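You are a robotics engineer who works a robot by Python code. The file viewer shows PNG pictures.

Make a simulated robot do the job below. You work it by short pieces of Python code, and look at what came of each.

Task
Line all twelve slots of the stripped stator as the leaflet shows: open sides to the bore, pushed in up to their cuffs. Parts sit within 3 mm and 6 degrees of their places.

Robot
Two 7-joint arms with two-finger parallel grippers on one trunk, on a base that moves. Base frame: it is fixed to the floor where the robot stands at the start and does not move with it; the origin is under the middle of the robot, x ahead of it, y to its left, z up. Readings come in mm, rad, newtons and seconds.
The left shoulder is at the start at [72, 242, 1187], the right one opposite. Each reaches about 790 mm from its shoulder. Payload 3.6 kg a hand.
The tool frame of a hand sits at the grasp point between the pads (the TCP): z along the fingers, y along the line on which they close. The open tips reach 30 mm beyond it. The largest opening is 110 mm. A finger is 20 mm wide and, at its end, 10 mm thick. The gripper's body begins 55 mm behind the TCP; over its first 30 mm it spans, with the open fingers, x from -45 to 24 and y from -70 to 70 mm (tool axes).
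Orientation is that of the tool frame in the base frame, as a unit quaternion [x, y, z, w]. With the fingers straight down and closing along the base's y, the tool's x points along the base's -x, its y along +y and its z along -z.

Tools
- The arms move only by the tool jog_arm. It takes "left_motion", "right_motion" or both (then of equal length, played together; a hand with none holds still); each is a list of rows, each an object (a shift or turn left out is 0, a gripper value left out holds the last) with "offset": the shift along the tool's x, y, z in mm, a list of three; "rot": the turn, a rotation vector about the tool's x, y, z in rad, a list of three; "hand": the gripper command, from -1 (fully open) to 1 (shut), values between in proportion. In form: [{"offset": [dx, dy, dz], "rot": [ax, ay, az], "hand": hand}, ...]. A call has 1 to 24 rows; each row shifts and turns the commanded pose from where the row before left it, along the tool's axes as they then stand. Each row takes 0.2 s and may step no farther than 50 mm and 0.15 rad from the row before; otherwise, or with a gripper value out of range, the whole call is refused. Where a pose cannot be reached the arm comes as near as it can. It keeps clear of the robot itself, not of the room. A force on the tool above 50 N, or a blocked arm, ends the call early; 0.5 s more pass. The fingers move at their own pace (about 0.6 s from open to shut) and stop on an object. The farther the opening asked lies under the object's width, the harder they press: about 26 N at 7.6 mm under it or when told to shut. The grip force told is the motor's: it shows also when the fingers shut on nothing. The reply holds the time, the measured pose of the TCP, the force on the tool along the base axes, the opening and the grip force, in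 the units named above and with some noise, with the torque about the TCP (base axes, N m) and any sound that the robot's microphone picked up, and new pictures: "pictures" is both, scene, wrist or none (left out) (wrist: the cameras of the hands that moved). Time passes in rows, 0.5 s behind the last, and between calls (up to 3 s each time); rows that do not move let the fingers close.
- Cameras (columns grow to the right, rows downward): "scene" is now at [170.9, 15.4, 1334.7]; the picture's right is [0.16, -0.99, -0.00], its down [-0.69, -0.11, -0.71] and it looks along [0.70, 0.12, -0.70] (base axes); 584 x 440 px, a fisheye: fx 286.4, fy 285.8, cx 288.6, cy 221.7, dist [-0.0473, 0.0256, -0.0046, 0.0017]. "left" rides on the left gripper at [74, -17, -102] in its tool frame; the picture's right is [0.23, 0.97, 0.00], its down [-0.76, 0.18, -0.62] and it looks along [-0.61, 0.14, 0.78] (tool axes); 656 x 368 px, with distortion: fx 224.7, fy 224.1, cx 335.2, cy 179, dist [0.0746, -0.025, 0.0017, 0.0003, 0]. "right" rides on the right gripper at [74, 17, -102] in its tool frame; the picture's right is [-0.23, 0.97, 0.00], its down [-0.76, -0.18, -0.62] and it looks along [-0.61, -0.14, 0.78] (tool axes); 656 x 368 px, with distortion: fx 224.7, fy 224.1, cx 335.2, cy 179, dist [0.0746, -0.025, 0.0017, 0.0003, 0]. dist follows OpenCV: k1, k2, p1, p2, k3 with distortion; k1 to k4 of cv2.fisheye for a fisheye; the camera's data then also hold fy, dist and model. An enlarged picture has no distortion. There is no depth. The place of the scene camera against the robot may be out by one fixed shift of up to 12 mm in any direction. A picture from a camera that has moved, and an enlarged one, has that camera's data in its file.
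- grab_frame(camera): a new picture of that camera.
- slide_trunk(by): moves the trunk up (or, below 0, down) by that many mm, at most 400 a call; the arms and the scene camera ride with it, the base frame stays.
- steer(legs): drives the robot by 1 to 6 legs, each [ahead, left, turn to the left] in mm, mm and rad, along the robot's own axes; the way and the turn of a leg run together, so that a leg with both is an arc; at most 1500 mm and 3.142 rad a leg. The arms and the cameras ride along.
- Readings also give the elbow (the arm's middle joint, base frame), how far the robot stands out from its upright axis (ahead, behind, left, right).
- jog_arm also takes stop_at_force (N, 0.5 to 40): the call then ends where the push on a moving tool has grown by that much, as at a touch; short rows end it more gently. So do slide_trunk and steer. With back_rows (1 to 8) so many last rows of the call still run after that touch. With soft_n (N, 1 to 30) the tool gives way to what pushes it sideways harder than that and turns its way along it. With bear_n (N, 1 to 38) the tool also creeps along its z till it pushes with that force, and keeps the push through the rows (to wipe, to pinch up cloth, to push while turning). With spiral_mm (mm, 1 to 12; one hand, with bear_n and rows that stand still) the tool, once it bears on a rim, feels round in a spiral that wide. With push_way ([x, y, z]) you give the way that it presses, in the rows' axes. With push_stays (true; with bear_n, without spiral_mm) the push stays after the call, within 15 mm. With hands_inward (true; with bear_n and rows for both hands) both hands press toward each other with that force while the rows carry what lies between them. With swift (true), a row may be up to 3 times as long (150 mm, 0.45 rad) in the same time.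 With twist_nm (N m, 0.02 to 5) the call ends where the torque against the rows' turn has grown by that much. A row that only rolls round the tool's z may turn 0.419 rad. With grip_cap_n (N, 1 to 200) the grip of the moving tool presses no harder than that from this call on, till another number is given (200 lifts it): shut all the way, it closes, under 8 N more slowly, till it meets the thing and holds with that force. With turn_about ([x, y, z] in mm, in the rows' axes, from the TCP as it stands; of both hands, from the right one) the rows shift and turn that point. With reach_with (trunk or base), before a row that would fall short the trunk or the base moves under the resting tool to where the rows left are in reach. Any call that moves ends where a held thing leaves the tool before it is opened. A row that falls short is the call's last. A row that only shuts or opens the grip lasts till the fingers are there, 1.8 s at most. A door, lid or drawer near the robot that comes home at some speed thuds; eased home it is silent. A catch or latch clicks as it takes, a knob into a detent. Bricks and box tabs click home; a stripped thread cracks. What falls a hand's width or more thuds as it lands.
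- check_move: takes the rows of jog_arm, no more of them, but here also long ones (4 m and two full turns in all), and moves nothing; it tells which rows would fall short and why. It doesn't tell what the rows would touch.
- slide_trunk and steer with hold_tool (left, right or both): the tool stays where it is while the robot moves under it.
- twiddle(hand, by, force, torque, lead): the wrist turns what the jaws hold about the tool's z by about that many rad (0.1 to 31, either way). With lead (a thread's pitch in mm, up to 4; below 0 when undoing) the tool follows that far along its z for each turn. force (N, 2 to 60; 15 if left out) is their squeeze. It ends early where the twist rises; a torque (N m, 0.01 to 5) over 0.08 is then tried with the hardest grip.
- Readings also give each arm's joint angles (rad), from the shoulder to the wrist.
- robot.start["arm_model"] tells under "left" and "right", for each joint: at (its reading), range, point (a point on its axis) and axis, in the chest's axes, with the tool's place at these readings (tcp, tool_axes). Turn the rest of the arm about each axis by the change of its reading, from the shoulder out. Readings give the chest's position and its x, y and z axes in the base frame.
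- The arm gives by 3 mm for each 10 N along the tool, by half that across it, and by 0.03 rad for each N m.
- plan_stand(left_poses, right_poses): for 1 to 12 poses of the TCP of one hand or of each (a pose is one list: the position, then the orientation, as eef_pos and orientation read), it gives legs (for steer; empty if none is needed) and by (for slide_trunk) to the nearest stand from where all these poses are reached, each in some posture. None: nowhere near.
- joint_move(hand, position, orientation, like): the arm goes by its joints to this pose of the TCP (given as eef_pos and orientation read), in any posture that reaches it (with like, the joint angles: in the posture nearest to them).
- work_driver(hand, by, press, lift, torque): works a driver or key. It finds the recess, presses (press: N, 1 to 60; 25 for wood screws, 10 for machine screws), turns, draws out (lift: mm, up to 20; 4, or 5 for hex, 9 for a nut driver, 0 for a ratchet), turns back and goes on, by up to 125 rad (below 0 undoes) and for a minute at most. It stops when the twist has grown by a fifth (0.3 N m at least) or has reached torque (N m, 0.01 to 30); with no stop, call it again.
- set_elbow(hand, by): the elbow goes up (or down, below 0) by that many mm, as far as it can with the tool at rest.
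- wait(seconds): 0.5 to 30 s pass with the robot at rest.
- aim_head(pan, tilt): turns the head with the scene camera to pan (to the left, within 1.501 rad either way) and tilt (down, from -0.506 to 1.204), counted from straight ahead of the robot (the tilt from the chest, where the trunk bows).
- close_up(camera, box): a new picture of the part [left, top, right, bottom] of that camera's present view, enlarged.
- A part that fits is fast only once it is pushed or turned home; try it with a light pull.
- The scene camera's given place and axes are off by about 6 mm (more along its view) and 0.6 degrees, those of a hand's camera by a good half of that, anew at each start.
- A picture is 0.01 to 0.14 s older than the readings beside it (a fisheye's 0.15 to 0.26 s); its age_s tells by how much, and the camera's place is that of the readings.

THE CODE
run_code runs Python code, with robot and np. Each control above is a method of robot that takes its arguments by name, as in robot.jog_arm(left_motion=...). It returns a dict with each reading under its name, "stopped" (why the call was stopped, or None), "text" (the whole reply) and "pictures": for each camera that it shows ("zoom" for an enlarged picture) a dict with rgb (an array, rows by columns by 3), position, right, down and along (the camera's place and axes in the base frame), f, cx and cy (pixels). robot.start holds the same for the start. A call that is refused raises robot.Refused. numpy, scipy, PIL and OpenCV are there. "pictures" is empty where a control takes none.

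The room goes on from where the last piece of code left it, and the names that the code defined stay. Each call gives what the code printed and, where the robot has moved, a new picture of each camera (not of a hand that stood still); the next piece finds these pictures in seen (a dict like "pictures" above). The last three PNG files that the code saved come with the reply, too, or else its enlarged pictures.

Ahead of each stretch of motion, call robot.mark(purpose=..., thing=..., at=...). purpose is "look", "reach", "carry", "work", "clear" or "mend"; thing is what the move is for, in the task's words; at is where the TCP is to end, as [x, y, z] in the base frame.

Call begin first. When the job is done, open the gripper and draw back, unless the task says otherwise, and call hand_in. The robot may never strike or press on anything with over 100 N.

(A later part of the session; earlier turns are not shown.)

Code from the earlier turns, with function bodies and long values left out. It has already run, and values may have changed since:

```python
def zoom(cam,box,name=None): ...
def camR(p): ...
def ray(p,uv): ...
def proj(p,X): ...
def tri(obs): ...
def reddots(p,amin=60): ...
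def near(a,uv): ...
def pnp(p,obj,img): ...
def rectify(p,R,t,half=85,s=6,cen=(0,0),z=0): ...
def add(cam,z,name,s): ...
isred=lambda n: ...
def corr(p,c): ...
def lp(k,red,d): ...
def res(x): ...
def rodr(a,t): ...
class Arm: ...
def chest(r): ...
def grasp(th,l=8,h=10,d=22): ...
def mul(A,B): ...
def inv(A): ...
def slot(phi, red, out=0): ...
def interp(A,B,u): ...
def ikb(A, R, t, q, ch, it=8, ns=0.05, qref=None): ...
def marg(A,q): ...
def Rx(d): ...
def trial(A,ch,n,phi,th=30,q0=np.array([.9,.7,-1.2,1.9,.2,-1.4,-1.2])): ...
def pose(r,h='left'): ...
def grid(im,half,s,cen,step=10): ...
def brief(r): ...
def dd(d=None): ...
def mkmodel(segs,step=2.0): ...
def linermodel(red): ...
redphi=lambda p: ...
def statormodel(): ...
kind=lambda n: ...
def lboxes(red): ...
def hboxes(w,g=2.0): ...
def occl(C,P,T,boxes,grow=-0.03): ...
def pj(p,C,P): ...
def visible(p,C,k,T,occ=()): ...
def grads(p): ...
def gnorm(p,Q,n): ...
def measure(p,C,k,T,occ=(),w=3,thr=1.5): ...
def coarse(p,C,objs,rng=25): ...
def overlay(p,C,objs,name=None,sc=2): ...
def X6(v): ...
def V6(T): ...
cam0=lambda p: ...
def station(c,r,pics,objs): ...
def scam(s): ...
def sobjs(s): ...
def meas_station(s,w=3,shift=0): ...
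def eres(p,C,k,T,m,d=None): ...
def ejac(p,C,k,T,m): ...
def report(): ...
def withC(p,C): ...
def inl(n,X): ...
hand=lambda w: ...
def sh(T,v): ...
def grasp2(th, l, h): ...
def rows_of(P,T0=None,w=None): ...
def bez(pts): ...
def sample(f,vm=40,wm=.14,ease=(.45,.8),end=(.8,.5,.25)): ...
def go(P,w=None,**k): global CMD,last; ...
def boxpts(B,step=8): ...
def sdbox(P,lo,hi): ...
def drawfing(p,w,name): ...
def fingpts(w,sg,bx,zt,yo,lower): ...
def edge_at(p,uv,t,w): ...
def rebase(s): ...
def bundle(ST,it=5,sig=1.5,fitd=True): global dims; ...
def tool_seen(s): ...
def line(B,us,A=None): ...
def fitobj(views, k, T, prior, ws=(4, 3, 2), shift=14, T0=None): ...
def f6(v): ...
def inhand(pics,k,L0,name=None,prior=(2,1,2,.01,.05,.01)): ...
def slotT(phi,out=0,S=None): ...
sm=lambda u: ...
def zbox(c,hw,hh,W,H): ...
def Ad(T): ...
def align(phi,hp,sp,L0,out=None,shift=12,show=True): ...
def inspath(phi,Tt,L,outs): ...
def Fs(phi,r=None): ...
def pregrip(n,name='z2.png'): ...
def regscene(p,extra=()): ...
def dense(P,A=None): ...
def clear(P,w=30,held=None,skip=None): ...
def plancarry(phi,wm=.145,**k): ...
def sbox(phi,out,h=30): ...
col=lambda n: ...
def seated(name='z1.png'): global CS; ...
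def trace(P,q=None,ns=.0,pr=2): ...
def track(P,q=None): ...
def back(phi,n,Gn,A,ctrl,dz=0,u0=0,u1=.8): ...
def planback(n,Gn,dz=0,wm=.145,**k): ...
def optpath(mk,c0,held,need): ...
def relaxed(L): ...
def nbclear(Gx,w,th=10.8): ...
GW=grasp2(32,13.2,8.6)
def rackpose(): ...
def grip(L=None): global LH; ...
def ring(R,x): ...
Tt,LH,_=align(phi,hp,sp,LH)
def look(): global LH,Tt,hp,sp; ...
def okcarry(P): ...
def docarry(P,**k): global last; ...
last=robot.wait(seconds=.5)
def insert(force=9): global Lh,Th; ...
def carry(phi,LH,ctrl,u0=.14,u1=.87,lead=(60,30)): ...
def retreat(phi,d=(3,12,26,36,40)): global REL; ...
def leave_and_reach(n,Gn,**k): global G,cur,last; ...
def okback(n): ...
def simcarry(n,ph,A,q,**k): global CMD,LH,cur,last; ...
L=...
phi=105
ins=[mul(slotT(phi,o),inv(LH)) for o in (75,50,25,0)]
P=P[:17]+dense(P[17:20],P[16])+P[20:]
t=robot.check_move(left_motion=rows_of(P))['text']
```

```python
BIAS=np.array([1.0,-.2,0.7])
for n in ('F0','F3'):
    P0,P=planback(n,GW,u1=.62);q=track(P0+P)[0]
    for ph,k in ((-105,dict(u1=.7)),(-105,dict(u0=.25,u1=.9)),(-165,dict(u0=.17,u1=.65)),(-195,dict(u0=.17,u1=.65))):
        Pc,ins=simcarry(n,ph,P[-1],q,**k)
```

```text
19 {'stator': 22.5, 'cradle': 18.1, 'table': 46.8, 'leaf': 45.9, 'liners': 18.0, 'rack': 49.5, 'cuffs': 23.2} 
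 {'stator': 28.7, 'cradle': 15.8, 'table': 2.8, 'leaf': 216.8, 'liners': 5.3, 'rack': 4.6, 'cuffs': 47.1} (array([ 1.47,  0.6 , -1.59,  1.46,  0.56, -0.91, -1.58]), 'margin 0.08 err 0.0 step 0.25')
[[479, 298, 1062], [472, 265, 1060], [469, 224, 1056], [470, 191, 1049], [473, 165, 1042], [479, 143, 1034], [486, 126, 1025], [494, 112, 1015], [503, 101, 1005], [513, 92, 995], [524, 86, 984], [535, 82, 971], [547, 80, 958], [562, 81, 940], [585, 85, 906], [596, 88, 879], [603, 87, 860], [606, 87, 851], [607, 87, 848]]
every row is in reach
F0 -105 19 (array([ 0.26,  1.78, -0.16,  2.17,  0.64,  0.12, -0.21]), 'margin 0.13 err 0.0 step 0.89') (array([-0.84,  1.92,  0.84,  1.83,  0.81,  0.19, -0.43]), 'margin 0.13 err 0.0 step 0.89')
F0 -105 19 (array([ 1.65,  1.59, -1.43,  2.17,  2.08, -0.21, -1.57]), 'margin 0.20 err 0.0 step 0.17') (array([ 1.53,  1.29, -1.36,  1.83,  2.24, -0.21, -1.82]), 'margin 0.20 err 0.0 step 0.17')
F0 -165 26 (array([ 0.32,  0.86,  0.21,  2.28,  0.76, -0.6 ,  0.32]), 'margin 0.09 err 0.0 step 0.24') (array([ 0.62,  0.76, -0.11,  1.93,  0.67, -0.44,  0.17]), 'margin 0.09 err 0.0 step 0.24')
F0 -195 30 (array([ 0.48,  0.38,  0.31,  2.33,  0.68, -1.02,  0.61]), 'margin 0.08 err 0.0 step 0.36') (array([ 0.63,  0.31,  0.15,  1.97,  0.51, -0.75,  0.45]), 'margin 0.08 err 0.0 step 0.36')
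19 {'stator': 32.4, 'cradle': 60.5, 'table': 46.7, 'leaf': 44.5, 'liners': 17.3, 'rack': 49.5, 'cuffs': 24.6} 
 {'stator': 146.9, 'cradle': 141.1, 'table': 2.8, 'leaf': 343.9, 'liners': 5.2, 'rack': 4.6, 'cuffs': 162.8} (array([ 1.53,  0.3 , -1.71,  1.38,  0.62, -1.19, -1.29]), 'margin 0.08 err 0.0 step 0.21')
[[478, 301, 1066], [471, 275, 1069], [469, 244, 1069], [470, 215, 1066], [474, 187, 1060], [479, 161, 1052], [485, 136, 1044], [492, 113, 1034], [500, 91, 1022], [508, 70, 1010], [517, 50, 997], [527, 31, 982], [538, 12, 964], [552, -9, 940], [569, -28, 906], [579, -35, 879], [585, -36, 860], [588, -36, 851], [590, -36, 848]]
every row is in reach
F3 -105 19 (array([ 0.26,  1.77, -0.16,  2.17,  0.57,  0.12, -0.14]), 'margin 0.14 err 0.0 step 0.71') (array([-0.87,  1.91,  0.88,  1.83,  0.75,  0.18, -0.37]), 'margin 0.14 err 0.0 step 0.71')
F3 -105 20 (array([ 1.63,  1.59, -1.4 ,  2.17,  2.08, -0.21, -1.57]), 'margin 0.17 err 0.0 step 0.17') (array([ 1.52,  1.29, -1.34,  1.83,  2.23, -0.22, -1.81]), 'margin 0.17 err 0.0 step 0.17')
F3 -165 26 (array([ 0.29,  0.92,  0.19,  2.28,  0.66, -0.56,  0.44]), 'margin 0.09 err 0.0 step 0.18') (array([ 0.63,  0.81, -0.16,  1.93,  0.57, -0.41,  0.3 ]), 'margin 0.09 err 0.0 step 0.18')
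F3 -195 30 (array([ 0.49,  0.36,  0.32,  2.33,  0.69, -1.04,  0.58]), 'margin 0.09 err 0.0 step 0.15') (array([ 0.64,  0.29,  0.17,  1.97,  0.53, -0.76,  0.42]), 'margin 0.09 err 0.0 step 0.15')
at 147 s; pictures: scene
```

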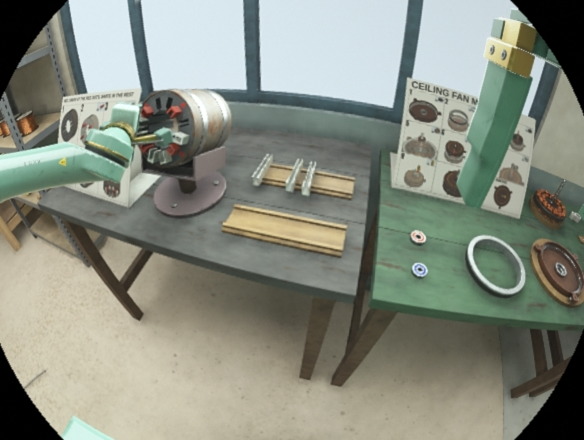

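```python
P0,P=planback('F0',GW,u1=.62)
if okback('F0'): L=leave_and_reach('F0',GW)
```

```text
19 {'stator': 22.5, 'cradle': 18.1, 'table': 46.8, 'leaf': 45.9, 'liners': 18.0, 'rack': 49.5, 'cuffs': 23.2} 
 {'stator': 28.7, 'cradle': 15.8, 'table': 2.8, 'leaf': 216.8, 'liners': 5.3, 'rack': 4.6, 'cuffs': 47.1} (array([ 1.47,  0.6 , -1.59,  1.46,  0.56, -0.91, -1.58]), 'margin 0.08 err 0.0 step 0.25')
[[479, 298, 1062], [472, 265, 1060], [469, 224, 1056], [470, 191, 1049], [473, 165, 1042], [479, 143, 1034], [486, 126, 1025], [494, 112, 1015], [503, 101, 1005], [513, 92, 995], [524, 86, 984], [535, 82, 971], [547, 80, 958], [562, 81, 940], [585, 85, 906], [596, 88, 879], [603, 87, 860], [606, 87, 851], [607, 87, 848]]
every row is in reach
t 149.1 stop None pos [488.5, 316.7, 1061.4] F [-0.3, 0.5, 0.6] T [0.01, 0.02, 0.03] w 27.3 0.0 q [2.173, 1.227, -2.068, 2.142, 0.597, -1.541, -2.934] chest [-29.5, -89.6, 1112.7]
   err [-1.5 -0.7  1.5] [ 0.4  0.9 -0.2] []
t 153.1 stop None pos [608.7, 88.5, 849.8] F [0.0, 0.5, -0.6] T [0.01, 0.03, -0.01] w 27.3 0.1 q [1.477, 0.606, -1.59, 1.463, 0.565, -0.915, -1.583] chest [-28.0, -89.2, 1111.6]
   err [ 2.1 -1.8  0.3] [-0.3  0.2 -0.9] []
stator fit 388 0.26 cuff gaps {-45: (0.0, 56, 0.24), 45: (-0.0, 63, 0.2), -135: (0.1, 60, 0.24), -225: (-0.1, 61, 0.2), 75: (-0.6, 70, 0.23), 15: (0.5, 74, 0.19), -15: (0.3, 59, 0.23), -75: (0.6, 67, 0.39), 105: (1.3, 75, 0.37)}
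liner vs plan [-0.34 -1.42 -1.14] [-0.02 -0.16  0.01]deg 149 0.25 sd [0.17 0.05 0.23] [0.09 0.08 0.03]deg
at 153 s; pictures: scene, left, z1.png, z2.png
```

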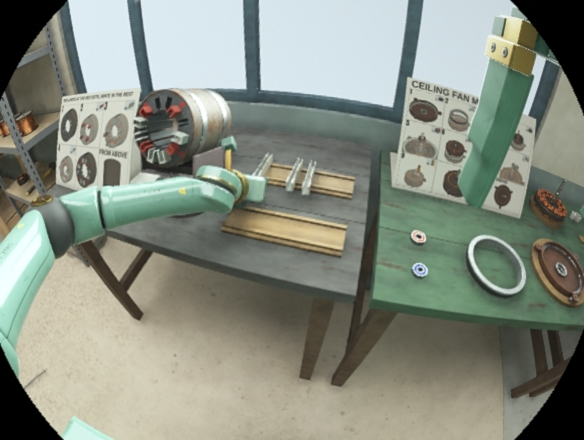

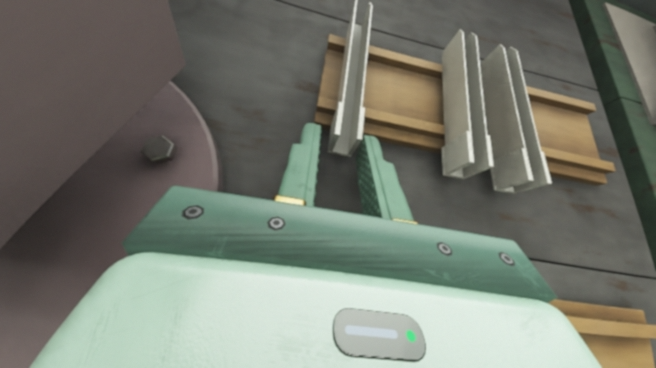

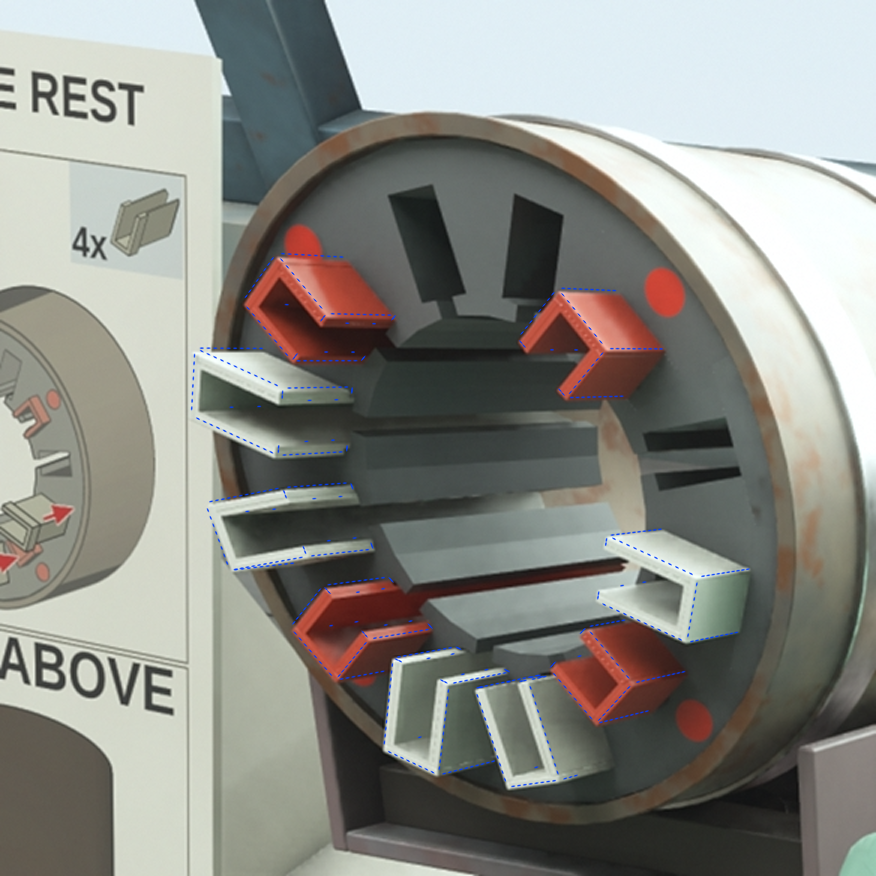

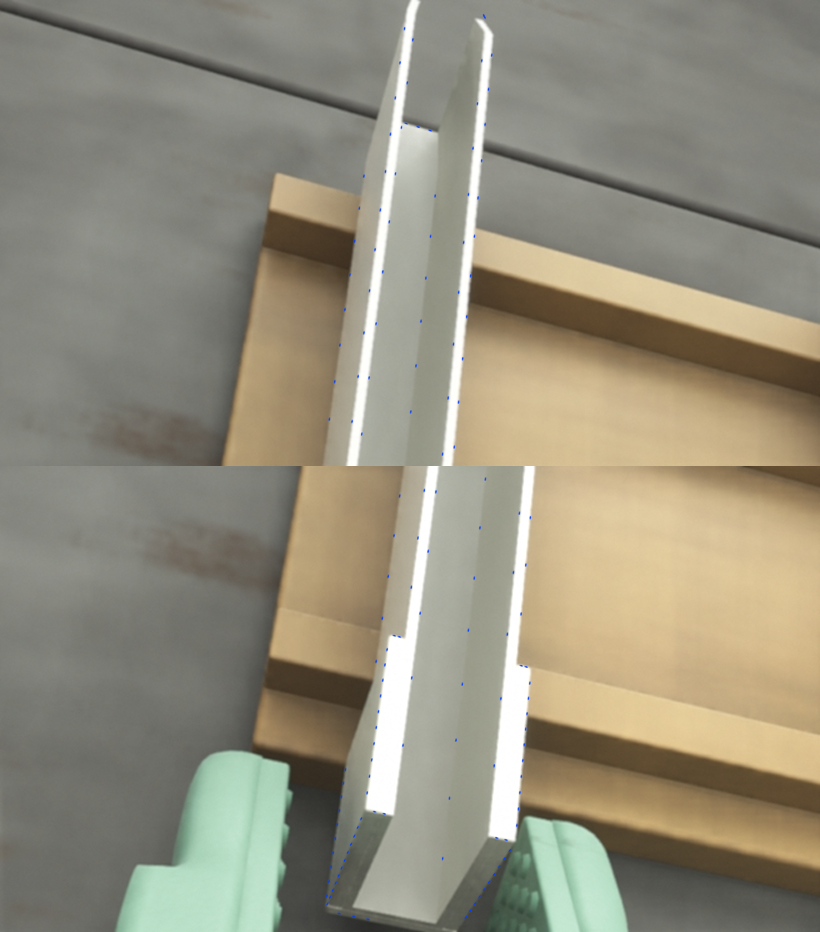

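```python
grip(sh(L,[0,0,.5]));phi=-105;BS=np.array([1.5,1,0])
P=plancarry(phi,u0=.25,u1=.9,lead=(65,35));ins=[mul(slotT(phi,o),inv(LH)) for o in (75,50,25,0)];trace(P+ins,pr=3);print(clear(ins[-1:],16),okcarry(P))
print([clear([T],16,inv(LH))['cuffs'] for T in P[-9:]],[clear([T],16,inv(LH))['cradle'] for T in P[:9]])
```

```text
t 153.8 stop None pos [607.6, 87.5, 846.8] F [-0.1, 0.5, 0.0] T [0.0, 0.02, 0.0] w 15.0 26.1 q [1.475, 0.602, -1.59, 1.464, 0.564, -0.918, -1.581] chest [-28.0, -89.2, 1111.6]
   err [-0.3 -1.8  1. ] [-0.4 -1.5 -0.9] []
liner vs plan [-0.54 -0.26  0.26] [-0.1  -0.3  -0.26]deg 121 0.25 sd [0.23 0.07 0.29] [0.1  0.09 0.04]deg
finger-neighbour room [2.12, 0.66]
19 {'stator': 20.1, 'cradle': 18.0, 'table': 36.1, 'leaf': 128.9, 'liners': 56.4, 'rack': 33.5, 'cuffs': 19.8} 8.8 (array([ 1.64,  1.59, -1.41,  2.17,  2.04, -0.21, -1.53]), 'margin 0.19 err 0.0 step 0.18')
[[604, 86, 867], [586, 86, 897], [556, 89, 930], [524, 95, 959], [493, 104, 985], [469, 113, 1005], [449, 122, 1020], [432, 131, 1034], [418, 141, 1045], [406, 151, 1055], [397, 161, 1064], [389, 170, 1072], [383, 180, 1078], [380, 190, 1083], [379, 199, 1087], [382, 208, 1089], [392, 215, 1088], [411, 216, 1083], [419, 215, 1080]]
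every row is in reach
0 [ 1.5   0.62 -1.58  1.52  0.61 -0.97 -1.58] 0.0 [ 250.  310. 1029.] [443. 104. 967.]
3 [ 1.64  0.84 -1.52  1.97  0.89 -1.27 -1.48] 0.0 [ 218.  366. 1073.] [ 367.  118. 1063.]
6 [ 1.7   1.14 -1.39  2.23  1.21 -1.12 -1.38] 0.0 [ 147.  424. 1098.] [ 305.  184. 1128.]
9 [ 1.7   1.39 -1.31  2.31  1.45 -0.83 -1.37] 0.0 [  75.  455. 1107.] [ 270.  245. 1148.]
12 [ 1.67  1.59 -1.3   2.32  1.71 -0.54 -1.41] 0.0 [  15.  465. 1112.] [ 246.  293. 1145.]
15 [ 1.65  1.68 -1.36  2.29  1.97 -0.29 -1.47] 0.0 [ -15.  466. 1114.] [ 237.  325. 1127.]
18 [ 1.64  1.59 -1.41  2.17  2.04 -0.21 -1.53] 0.0 [  15.  465. 1108.] [ 271.  330. 1110.]
21 [ 1.57  1.36 -1.39  1.93  2.16 -0.2  -1.73] 0.0 [  82.  452. 1092.] [ 342.  323. 1085.]
22 [ 1.52  1.29 -1.35  1.84  2.22 -0.22 -1.8 ] 0.0 [ 103.  444. 1083.] [ 365.  321. 1076.]
{'stator': 4.2, 'cradle': 52.7, 'table': 164.6, 'leaf': 35.9, 'liners': 255.8, 'rack': 193.2, 'cuffs': 2.6} True
[36.3, 30.2, 27.3, 27.4, 27.5, 24.2, 15.5, 8.8, 8.8] [17.1, 18.9, 20.6, 49.5, 59.5, 64.2, 69.2, 68.7, 68.1]
at 154 s; pictures: scene, left, 338_zoom.png, 339_zoom.png
```

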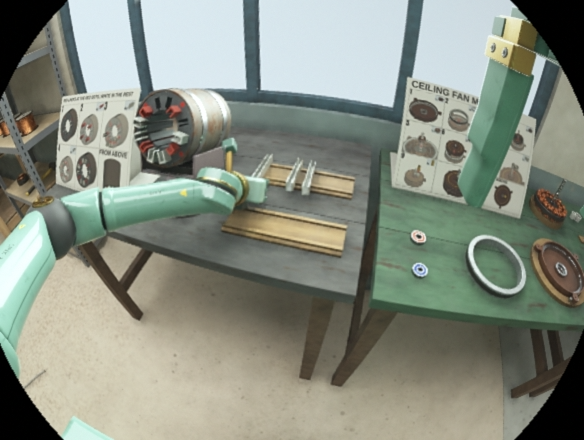

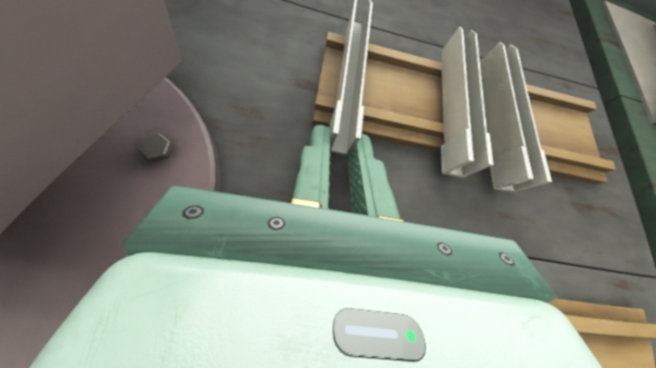

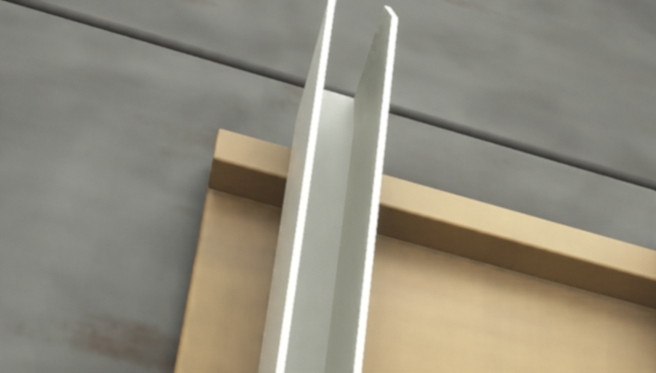

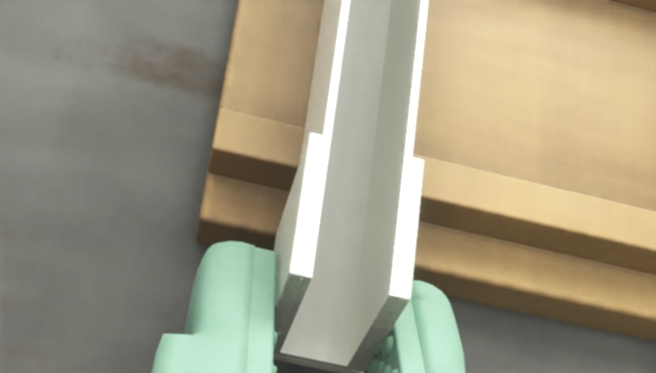

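```python
docarry(P)
```

```text
t 158.1 stop None pos [420.6, 216.8, 1080.5] F [0.2, -0.6, -0.1] T [-0.02, 0.03, 0.01] w 15.0 26.1 q [1.611, 1.587, -1.377, 2.164, 2.063, -0.211, -1.553] chest [-28.2, -89.1, 1111.7]
   err [1.6 1.7 0.1] [-2.5  1.9 -0.8] []
[('hS', 49, 0.25), ('hS', 41, 0.25), ('hL', 54, 0.25), ('hL', 57, 0.5), ('sS', 325, 0.26), ('sL', 53, 0.23)]
tip error [ 0.64 -0.36  0.29] [ 0.08 -0.11 -0.3 ]deg sd [0.14 0.07 0.12] [0.13 0.11 0.07]deg
tool vs cmd [2.28 0.47 0.66] [-0.01 -0.01  0.15]deg world [ 1.86  1.45 -0.56] | in hand [-0.35 -0.28 -0.24] [-0.14 -0.32 -0.22]deg
at 159 s; pictures: scene, left, z1.png, z2.png
```

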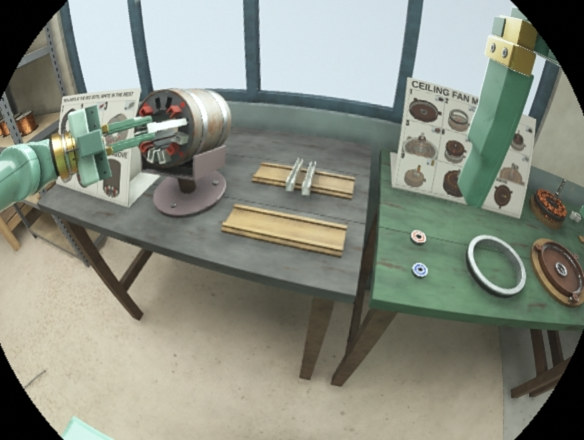

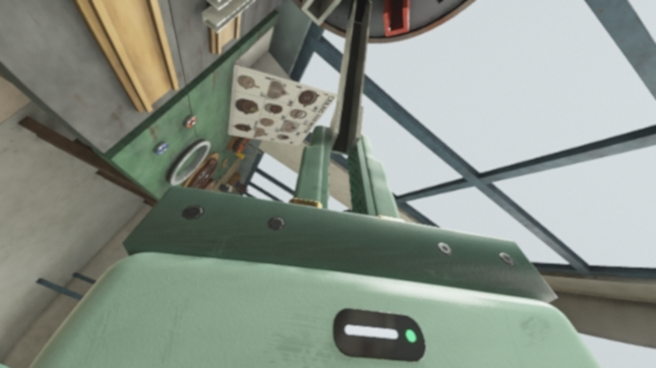

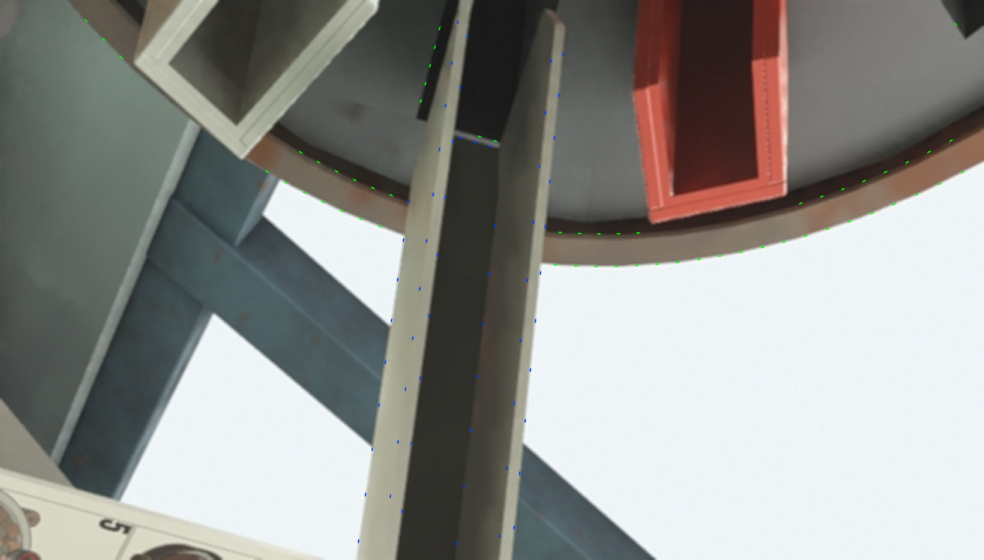

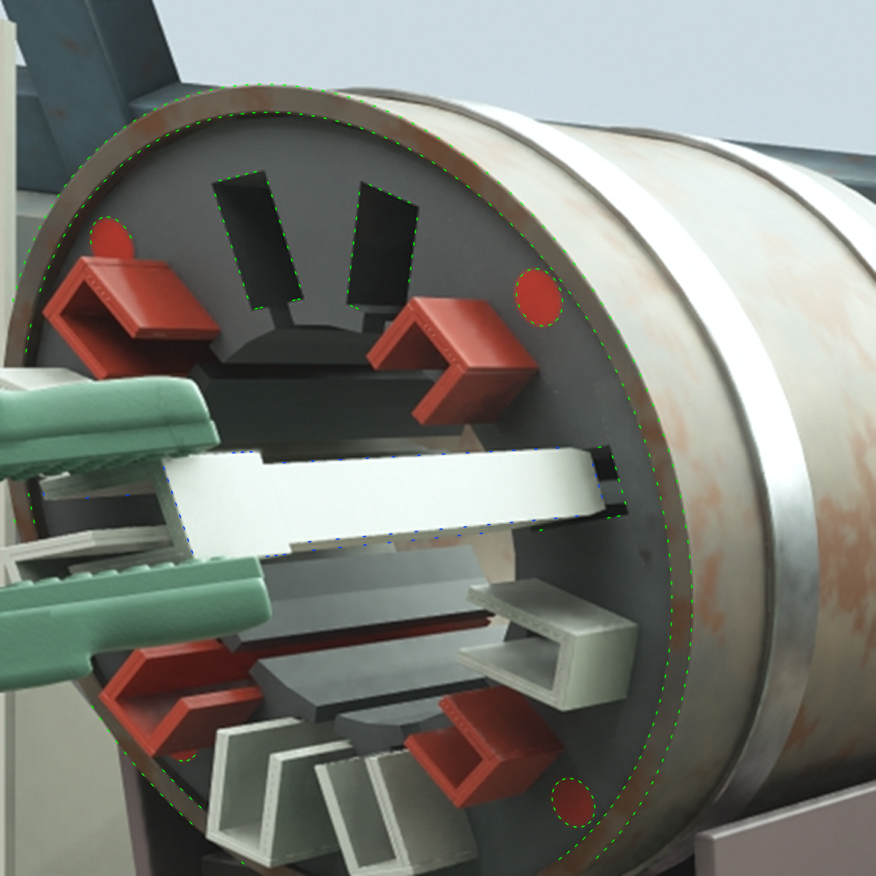

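```python
insert()
if not last['stopped']:
    BIAS=np.array([1.4,.6,1.1])
    P0,P=planback('F2',GW,u0=.05,u1=.68);q=track(P0+P)[0]
    for ph,k in ((-165,dict(u0=.17,u1=.65)),(-195,dict(u0=.17,u1=.65))): simcarry('F2',ph,P[-1],q,**k)
```

```text
t 163.8 stop None pos [513.2, 205.9, 1047.0] F [-0.9, 0.0, 0.8] T [-0.01, 0.0, 0.06] w 15.0 25.7 q [1.532, 1.286, -1.347, 1.829, 2.231, -0.23, -1.799] chest [-28.3, -89.1, 1111.7]
   err [ 0.5  1.6 -0.3] [0.3 0.5 1.7] []
slot-frame force (array([-1.1, -0.4, -0.2]), array([-0.03, -0.05, -0.01])) [-2.   0.3 -0.2]
[('hS', 9, 0.29), ('hS', 12, 0.27), ('hS', 81, 0.19), ('hL', 42, 0.47), ('hL', 6, 0.48), ('sS', 203, 0.25), ('sL', 13, 0.11)]
tip error [ 0.29 -0.15 -1.19] [0.23 0.6  0.18]deg sd [0.08 0.4  0.63] [0.21 0.3  0.22]deg
tool vs cmd [1.3  0.91 0.33] [0.06 0.09 0.15]deg world [1.25 1.   0.26] | in hand [-0.71 -0.33  0.41] [ 0.05  0.38 -0.11]deg
18 {'stator': 32.9, 'cradle': 50.5, 'table': 48.6, 'leaf': 65.0, 'liners': 19.1, 'rack': 51.5, 'cuffs': 24.0} 
 {'stator': 104.0, 'cradle': 99.4, 'table': 2.8, 'leaf': 299.4, 'liners': 5.3, 'rack': 4.6, 'cuffs': 119.7} (array([ 1.69,  0.37, -1.93,  1.43,  0.62, -1.01, -1.21]), 'margin 0.44 err 0.0 step 0.37')
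[[465, 192, 1063], [466, 170, 1059], [471, 148, 1051], [478, 129, 1042], [487, 112, 1033], [495, 97, 1022], [505, 83, 1011], [514, 70, 1000], [523, 58, 988], [533, 48, 976], [542, 38, 964], [552, 28, 950], [562, 19, 934], [575, 9, 908], [586, 4, 879], [593, 3, 860], [596, 3, 851], [598, 3, 848]]
every row is in reach
F2 -165 26 (array([ 0.28,  0.99,  0.17,  2.29,  0.55, -0.54,  0.58]), 'margin 0.08 err 0.0 step 0.19') (array([ 0.65,  0.85, -0.21,  1.94,  0.46, -0.4 ,  0.44]), 'margin 0.08 err 0.0 step 0.19')
F2 -195 30 (array([ 0.48,  0.4 ,  0.3 ,  2.34,  0.66, -1.02,  0.64]), 'margin 0.08 err 0.0 step 0.19') (array([ 0.63,  0.32,  0.14,  1.98,  0.49, -0.75,  0.49]), 'margin 0.08 err 0.0 step 0.19')
at 164 s; pictures: scene, left, z1.png, z2.png
```

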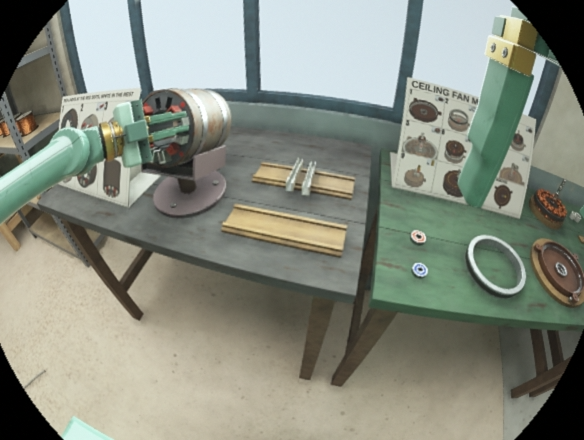

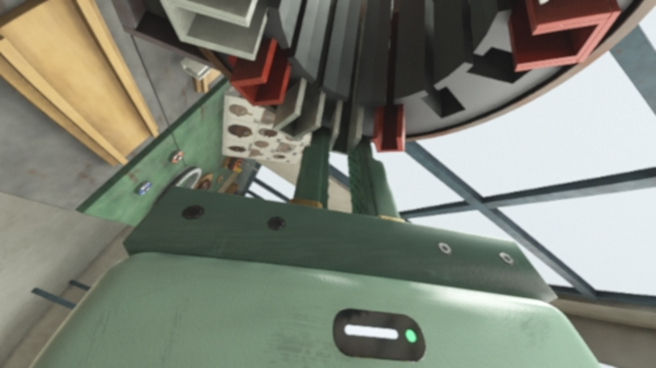

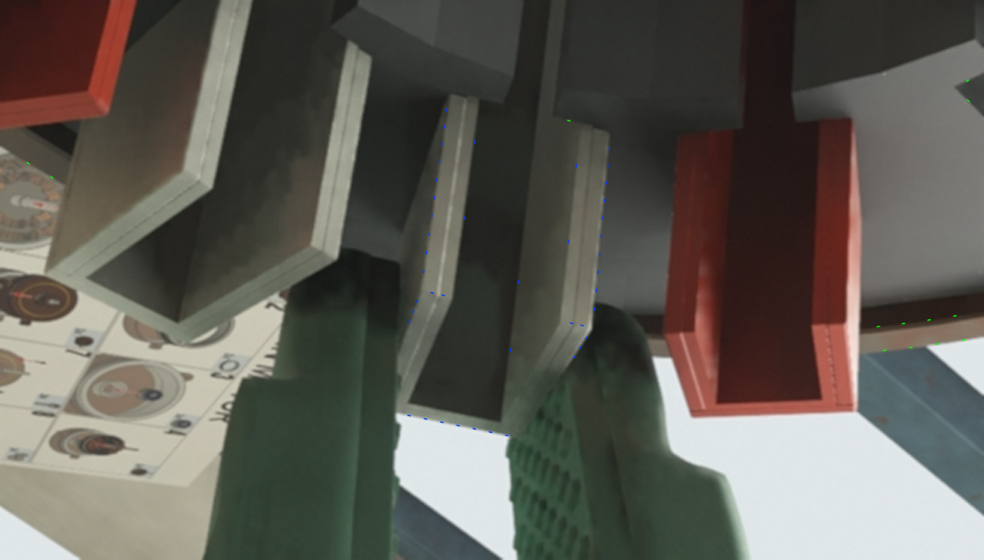

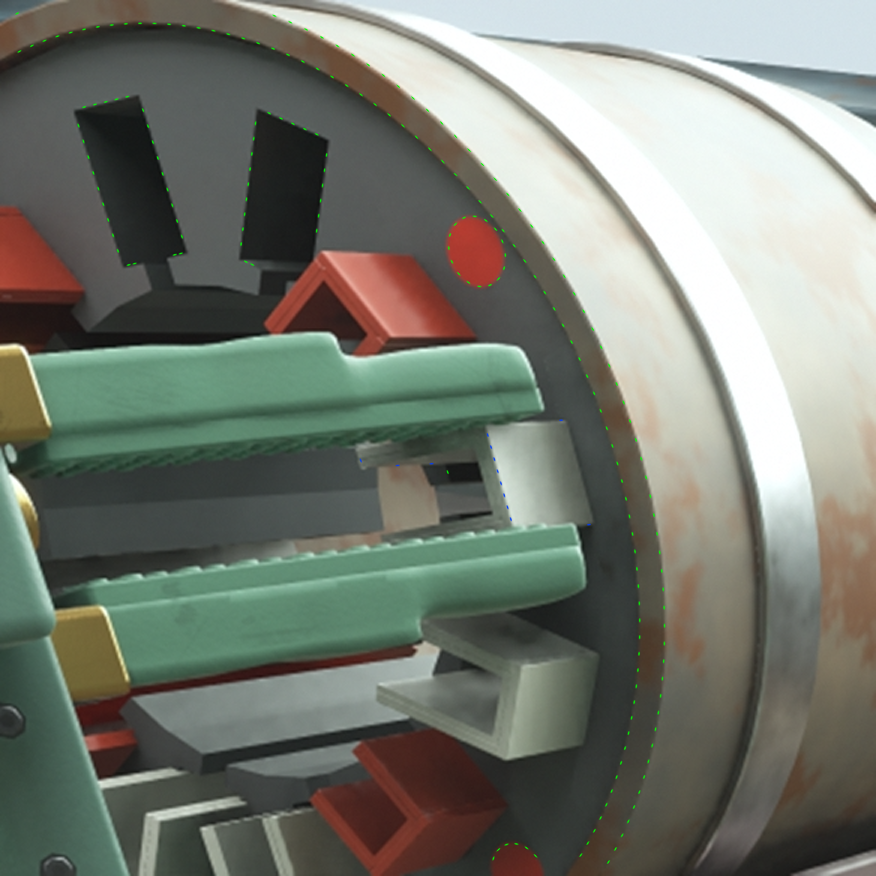

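```python
P0,P=planback('F2',GW,u0=0,u1=.62)
if okback('F2'): L=leave_and_reach('F2',GW)
```

```text
19 {'stator': 31.2, 'cradle': 51.1, 'table': 46.3, 'leaf': 59.8, 'liners': 16.6, 'rack': 49.0, 'cuffs': 27.3} 
 {'stator': 104.5, 'cradle': 99.5, 'table': 2.8, 'leaf': 299.5, 'liners': 5.3, 'rack': 4.6, 'cuffs': 120.1} (array([ 1.64,  0.38, -1.86,  1.43,  0.61, -1.03, -1.26]), 'margin 0.50 err 0.0 step 0.17')
[[470, 200, 1061], [471, 186, 1058], [476, 169, 1053], [482, 153, 1047], [488, 137, 1039], [495, 122, 1031], [503, 108, 1022], [511, 95, 1013], [518, 82, 1003], [526, 70, 993], [535, 58, 982], [543, 47, 970], [552, 35, 956], [562, 23, 939], [578, 9, 905], [587, 4, 878], [593, 3, 860], [596, 3, 851], [598, 3, 848]]
every row is in reach
t 165.5 stop None pos [476.7, 208.7, 1059.6] F [0.3, -0.1, -0.7] T [-0.01, -0.01, 0.01] w 27.2 0.0 q [1.604, 1.403, -1.407, 1.976, 2.112, -0.206, -1.649] chest [-28.2, -89.2, 1111.6]
   err [1.9 0.7 0.4] [0.7 1.8 0.4] []
t 169.7 stop None pos [598.8, 2.5, 847.1] F [-0.5, 0.3, 0.8] T [0.0, -0.05, -0.02] w 27.2 0.0 q [1.656, 0.382, -1.883, 1.422, 0.614, -1.018, -1.257] chest [-28.0, -89.3, 1112.0]
   err [ 0.1 -0.   1.5] [-1.8 -1.4  0.3] []
stator fit 395 0.25 cuff gaps {-45: (-0.0, 55, 0.23), 45: (0.0, 65, 0.24), -135: (0.1, 60, 0.19), -225: (-0.1, 61, 0.23), 75: (-0.6, 71, 0.24), 15: (0.5, 75, 0.21), -15: (0.5, 66, 0.24), -75: (0.1, 67, 0.45), 105: (1.2, 75, 0.31), -105: (0.4, 68, 0.24)}
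liner vs plan [-0.23  0.59  0.38] [-0.04 -0.2   0.01]deg 155 0.25 sd [0.15 0.05 0.21] [0.08 0.08 0.03]deg
at 170 s; pictures: scene, left, z1.png, z2.png
```

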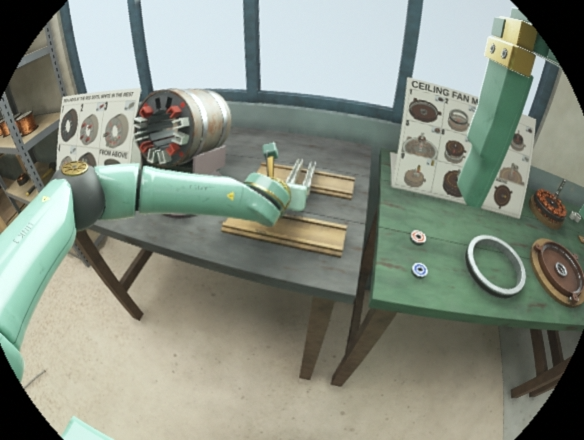

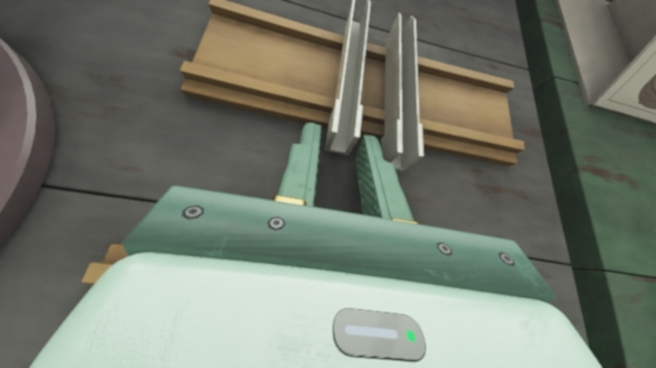

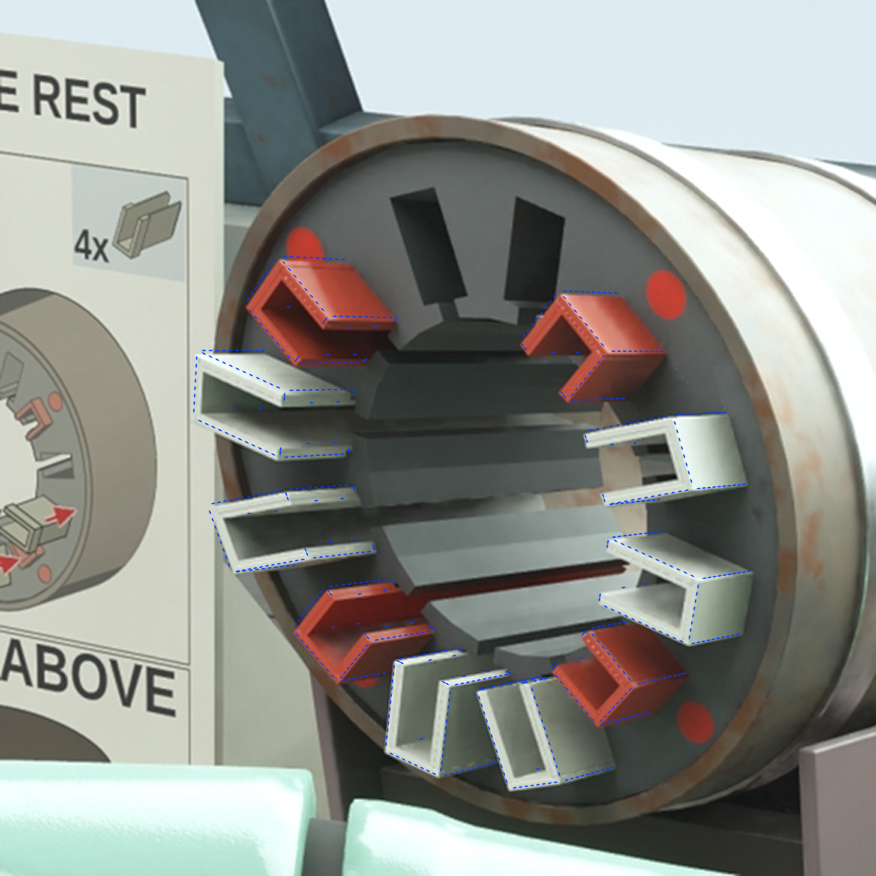

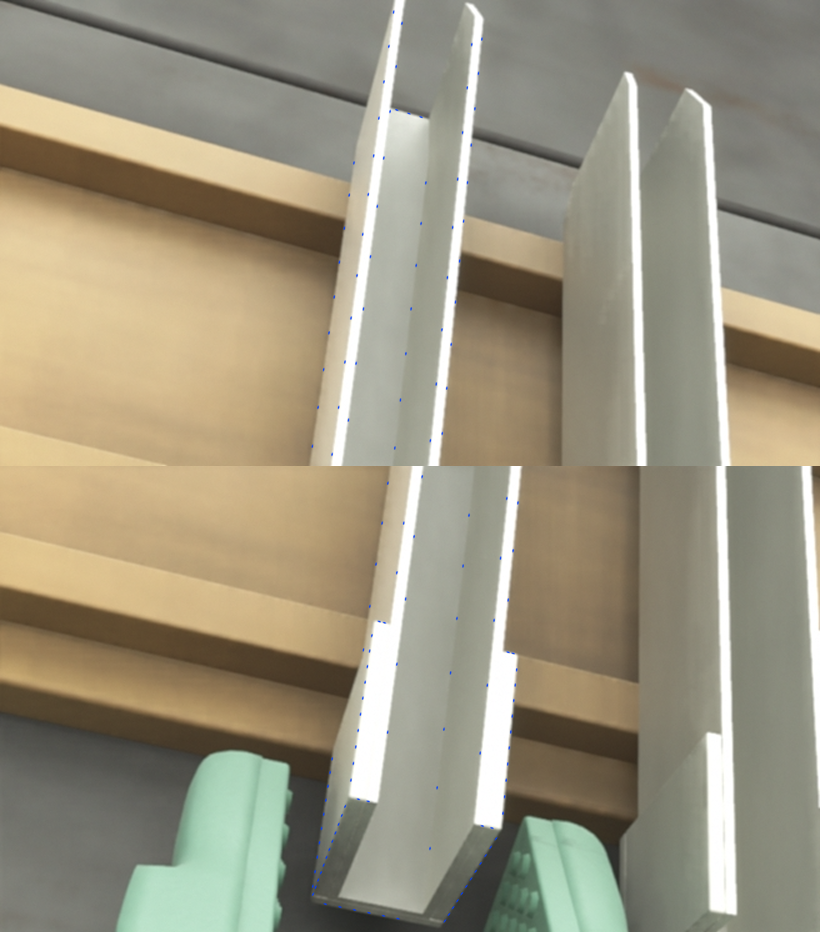

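```python
grip();phi=-165;BS=np.array([1.2,0,-.5])
P=plancarry(phi,wm=.17,u0=.17,u1=.65,lead=(60,34));ins=[mul(slotT(phi,o),inv(LH)) for o in (75,50,25,0)];trace(P+ins,pr=3);print(clear(ins[-1:],16),okcarry(P))
print([clear([T],16,inv(LH))['cuffs'] for T in dense(P)[-12:]],[clear([T],16,inv(LH))['stator'] for T in dense(P)[-12:]])
```

```text
t 170.3 stop None pos [599.1, 2.8, 847.3] F [0.5, 0.1, 0.5] T [-0.01, 0.04, -0.01] w 15.6 26.2 q [1.658, 0.382, -1.883, 1.421, 0.616, -1.016, -1.258] chest [-28.1, -89.3, 1112.1]
   err [ 0.4 -0.4  1.6] [-1.8 -1.4  0.3] []
liner vs plan [ 0.03 -0.41  0.47] [-0.07 -0.49  0.91]deg 126 0.27 sd [0.18 0.06 0.25] [0.1  0.08 0.04]deg
finger-neighbour room [2.61, 1.14]
23 {'stator': 21.8, 'cradle': 57.7, 'table': 38.0, 'leaf': 133.3, 'liners': 15.3, 'rack': 35.8, 'cuffs': 17.9} 9.2 (array([ 0.29,  0.94,  0.17,  2.29,  0.59, -0.55,  0.51]), 'margin 0.08 err 0.0 step 0.21')
[[595, 3, 868], [581, 8, 900], [562, 19, 936], [549, 28, 956], [538, 36, 973], [528, 45, 988], [519, 53, 1001], [510, 62, 1014], [502, 71, 1026], [493, 80, 1037], [485, 89, 1048], [477, 99, 1059], [469, 109, 1069], [461, 120, 1079], [453, 131, 1089], [445, 143, 1099], [437, 156, 1108], [428, 171, 1118], [418, 190, 1128], [404, 228, 1139], [410, 253, 1129], [428, 253, 1119], [436, 252, 1116]]
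every row is in reach
0 [ 1.69  0.4  -1.87  1.48  0.66 -1.06 -1.26] 0.0 [ 287.  249. 1069.] [434.  21. 968.]
3 [ 1.81  0.67 -1.76  1.83  0.79 -1.04 -1.18] 0.0 [ 254.  323. 1106.] [ 392.   74. 1054.]
6 [ 1.74  0.91 -1.6   1.98  0.76 -0.73 -1.01] 0.0 [ 205.  380. 1095.] [ 369.  142. 1076.]
9 [ 1.52  1.08 -1.36  2.06  0.61 -0.44 -0.7 ] 0.0 [ 158.  414. 1068.] [ 346.  194. 1073.]
12 [ 1.03  1.13 -0.84  2.15  0.33 -0.3  -0.21] 0.0 [ 115.  425. 1016.] [ 318.  224. 1060.]
15 [ 0.56  0.97 -0.29  2.26  0.26 -0.36  0.15] 0.0 [ 78. 405. 944.] [ 285.  234. 1052.]
18 [ 0.38  0.75  0.04  2.4   0.39 -0.61  0.46] 0.0 [ 56. 366. 888.] [ 245.  240. 1067.]
21 [ 0.26  0.95  0.22  2.31  0.6  -0.56  0.52] 0.0 [ 25. 410. 933.] [ 247.  298. 1081.]
24 [ 0.48  0.88 -0.03  2.12  0.53 -0.49  0.45] 0.0 [ 69. 393. 923.] [ 302.  292. 1061.]
26 [ 0.63  0.82 -0.18  1.94  0.49 -0.41  0.37] 0.0 [103. 376. 920.] [ 349.  287. 1043.]
{'stator': 4.6, 'cradle': 73.9, 'table': 134.6, 'leaf': 56.2, 'liners': 316.8, 'rack': 181.7, 'cuffs': 2.6} True
[49.1, 47.4, 42.4, 37.1, 25.2, 24.9, 17.9, 16.6, 10.1, 9.2, 9.2, 9.2] [30.4, 26.3, 21.9, 21.8, 27.4, 37.7, 34.4, 31.2, 21.3, 11.5, 7.0, 2.6]
at 170 s; pictures: scene, left, 366_zoom.png, 367_zoom.png
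```

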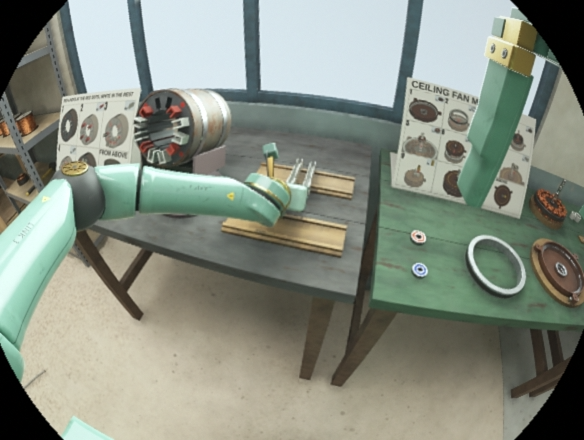

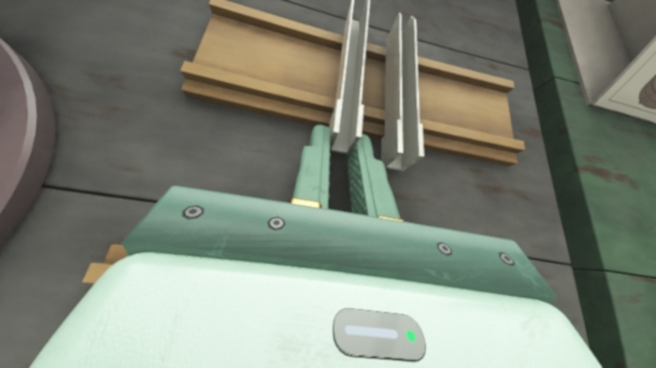

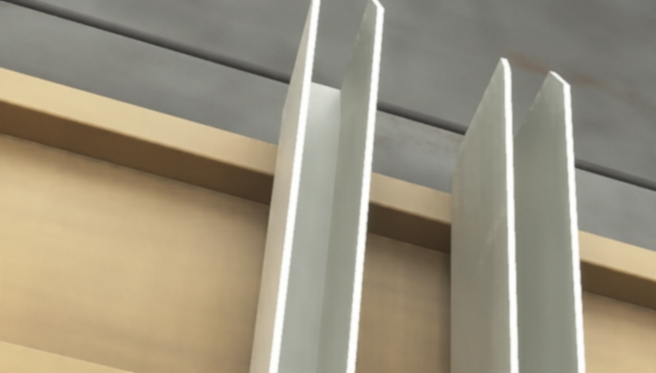

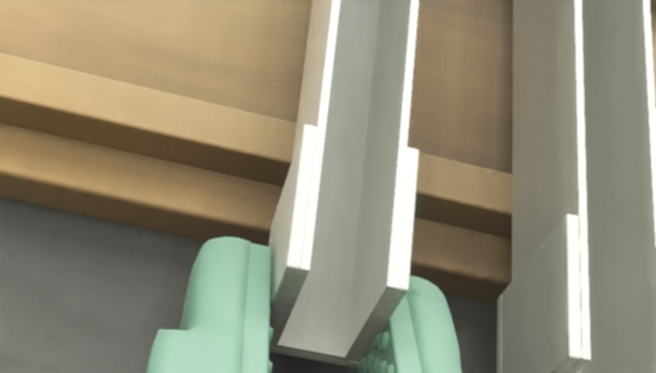

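```python
docarry(P,swift=True)
```

```text
t 175.3 stop None pos [436.8, 252.1, 1115.9] F [0.6, -0.3, 0.8] T [-0.01, -0.01, 0.01] w 15.6 26.0 q [0.307, 0.93, 0.178, 2.278, 0.632, -0.562, 0.464] chest [-28.3, -89.1, 1112.1]
   err [0.2 0.4 0.8] [0.5 3.1 1.2] []
[('hS', 56, 0.23), ('hS', 59, 0.23), ('hL', 58, 0.48), ('hL', 58, 0.49), ('sS', 176, 0.26), ('sL', 52, 0.27)]
tip error [0.79 1.29 0.62] [ 0.17 -0.2   0.12]deg sd [0.14 0.08 0.1 ] [0.17 0.1  0.14]deg
tool vs cmd [ 1.7  -0.99  0.57] [ 0.08 -0.01  0.18]deg world [ 0.78 -0.74 -1.75] | in hand [ 0.76 -0.45 -0.34] [-0.09 -0.6   0.72]deg
at 176 s; pictures: scene, left, z1.png, z2.png
```

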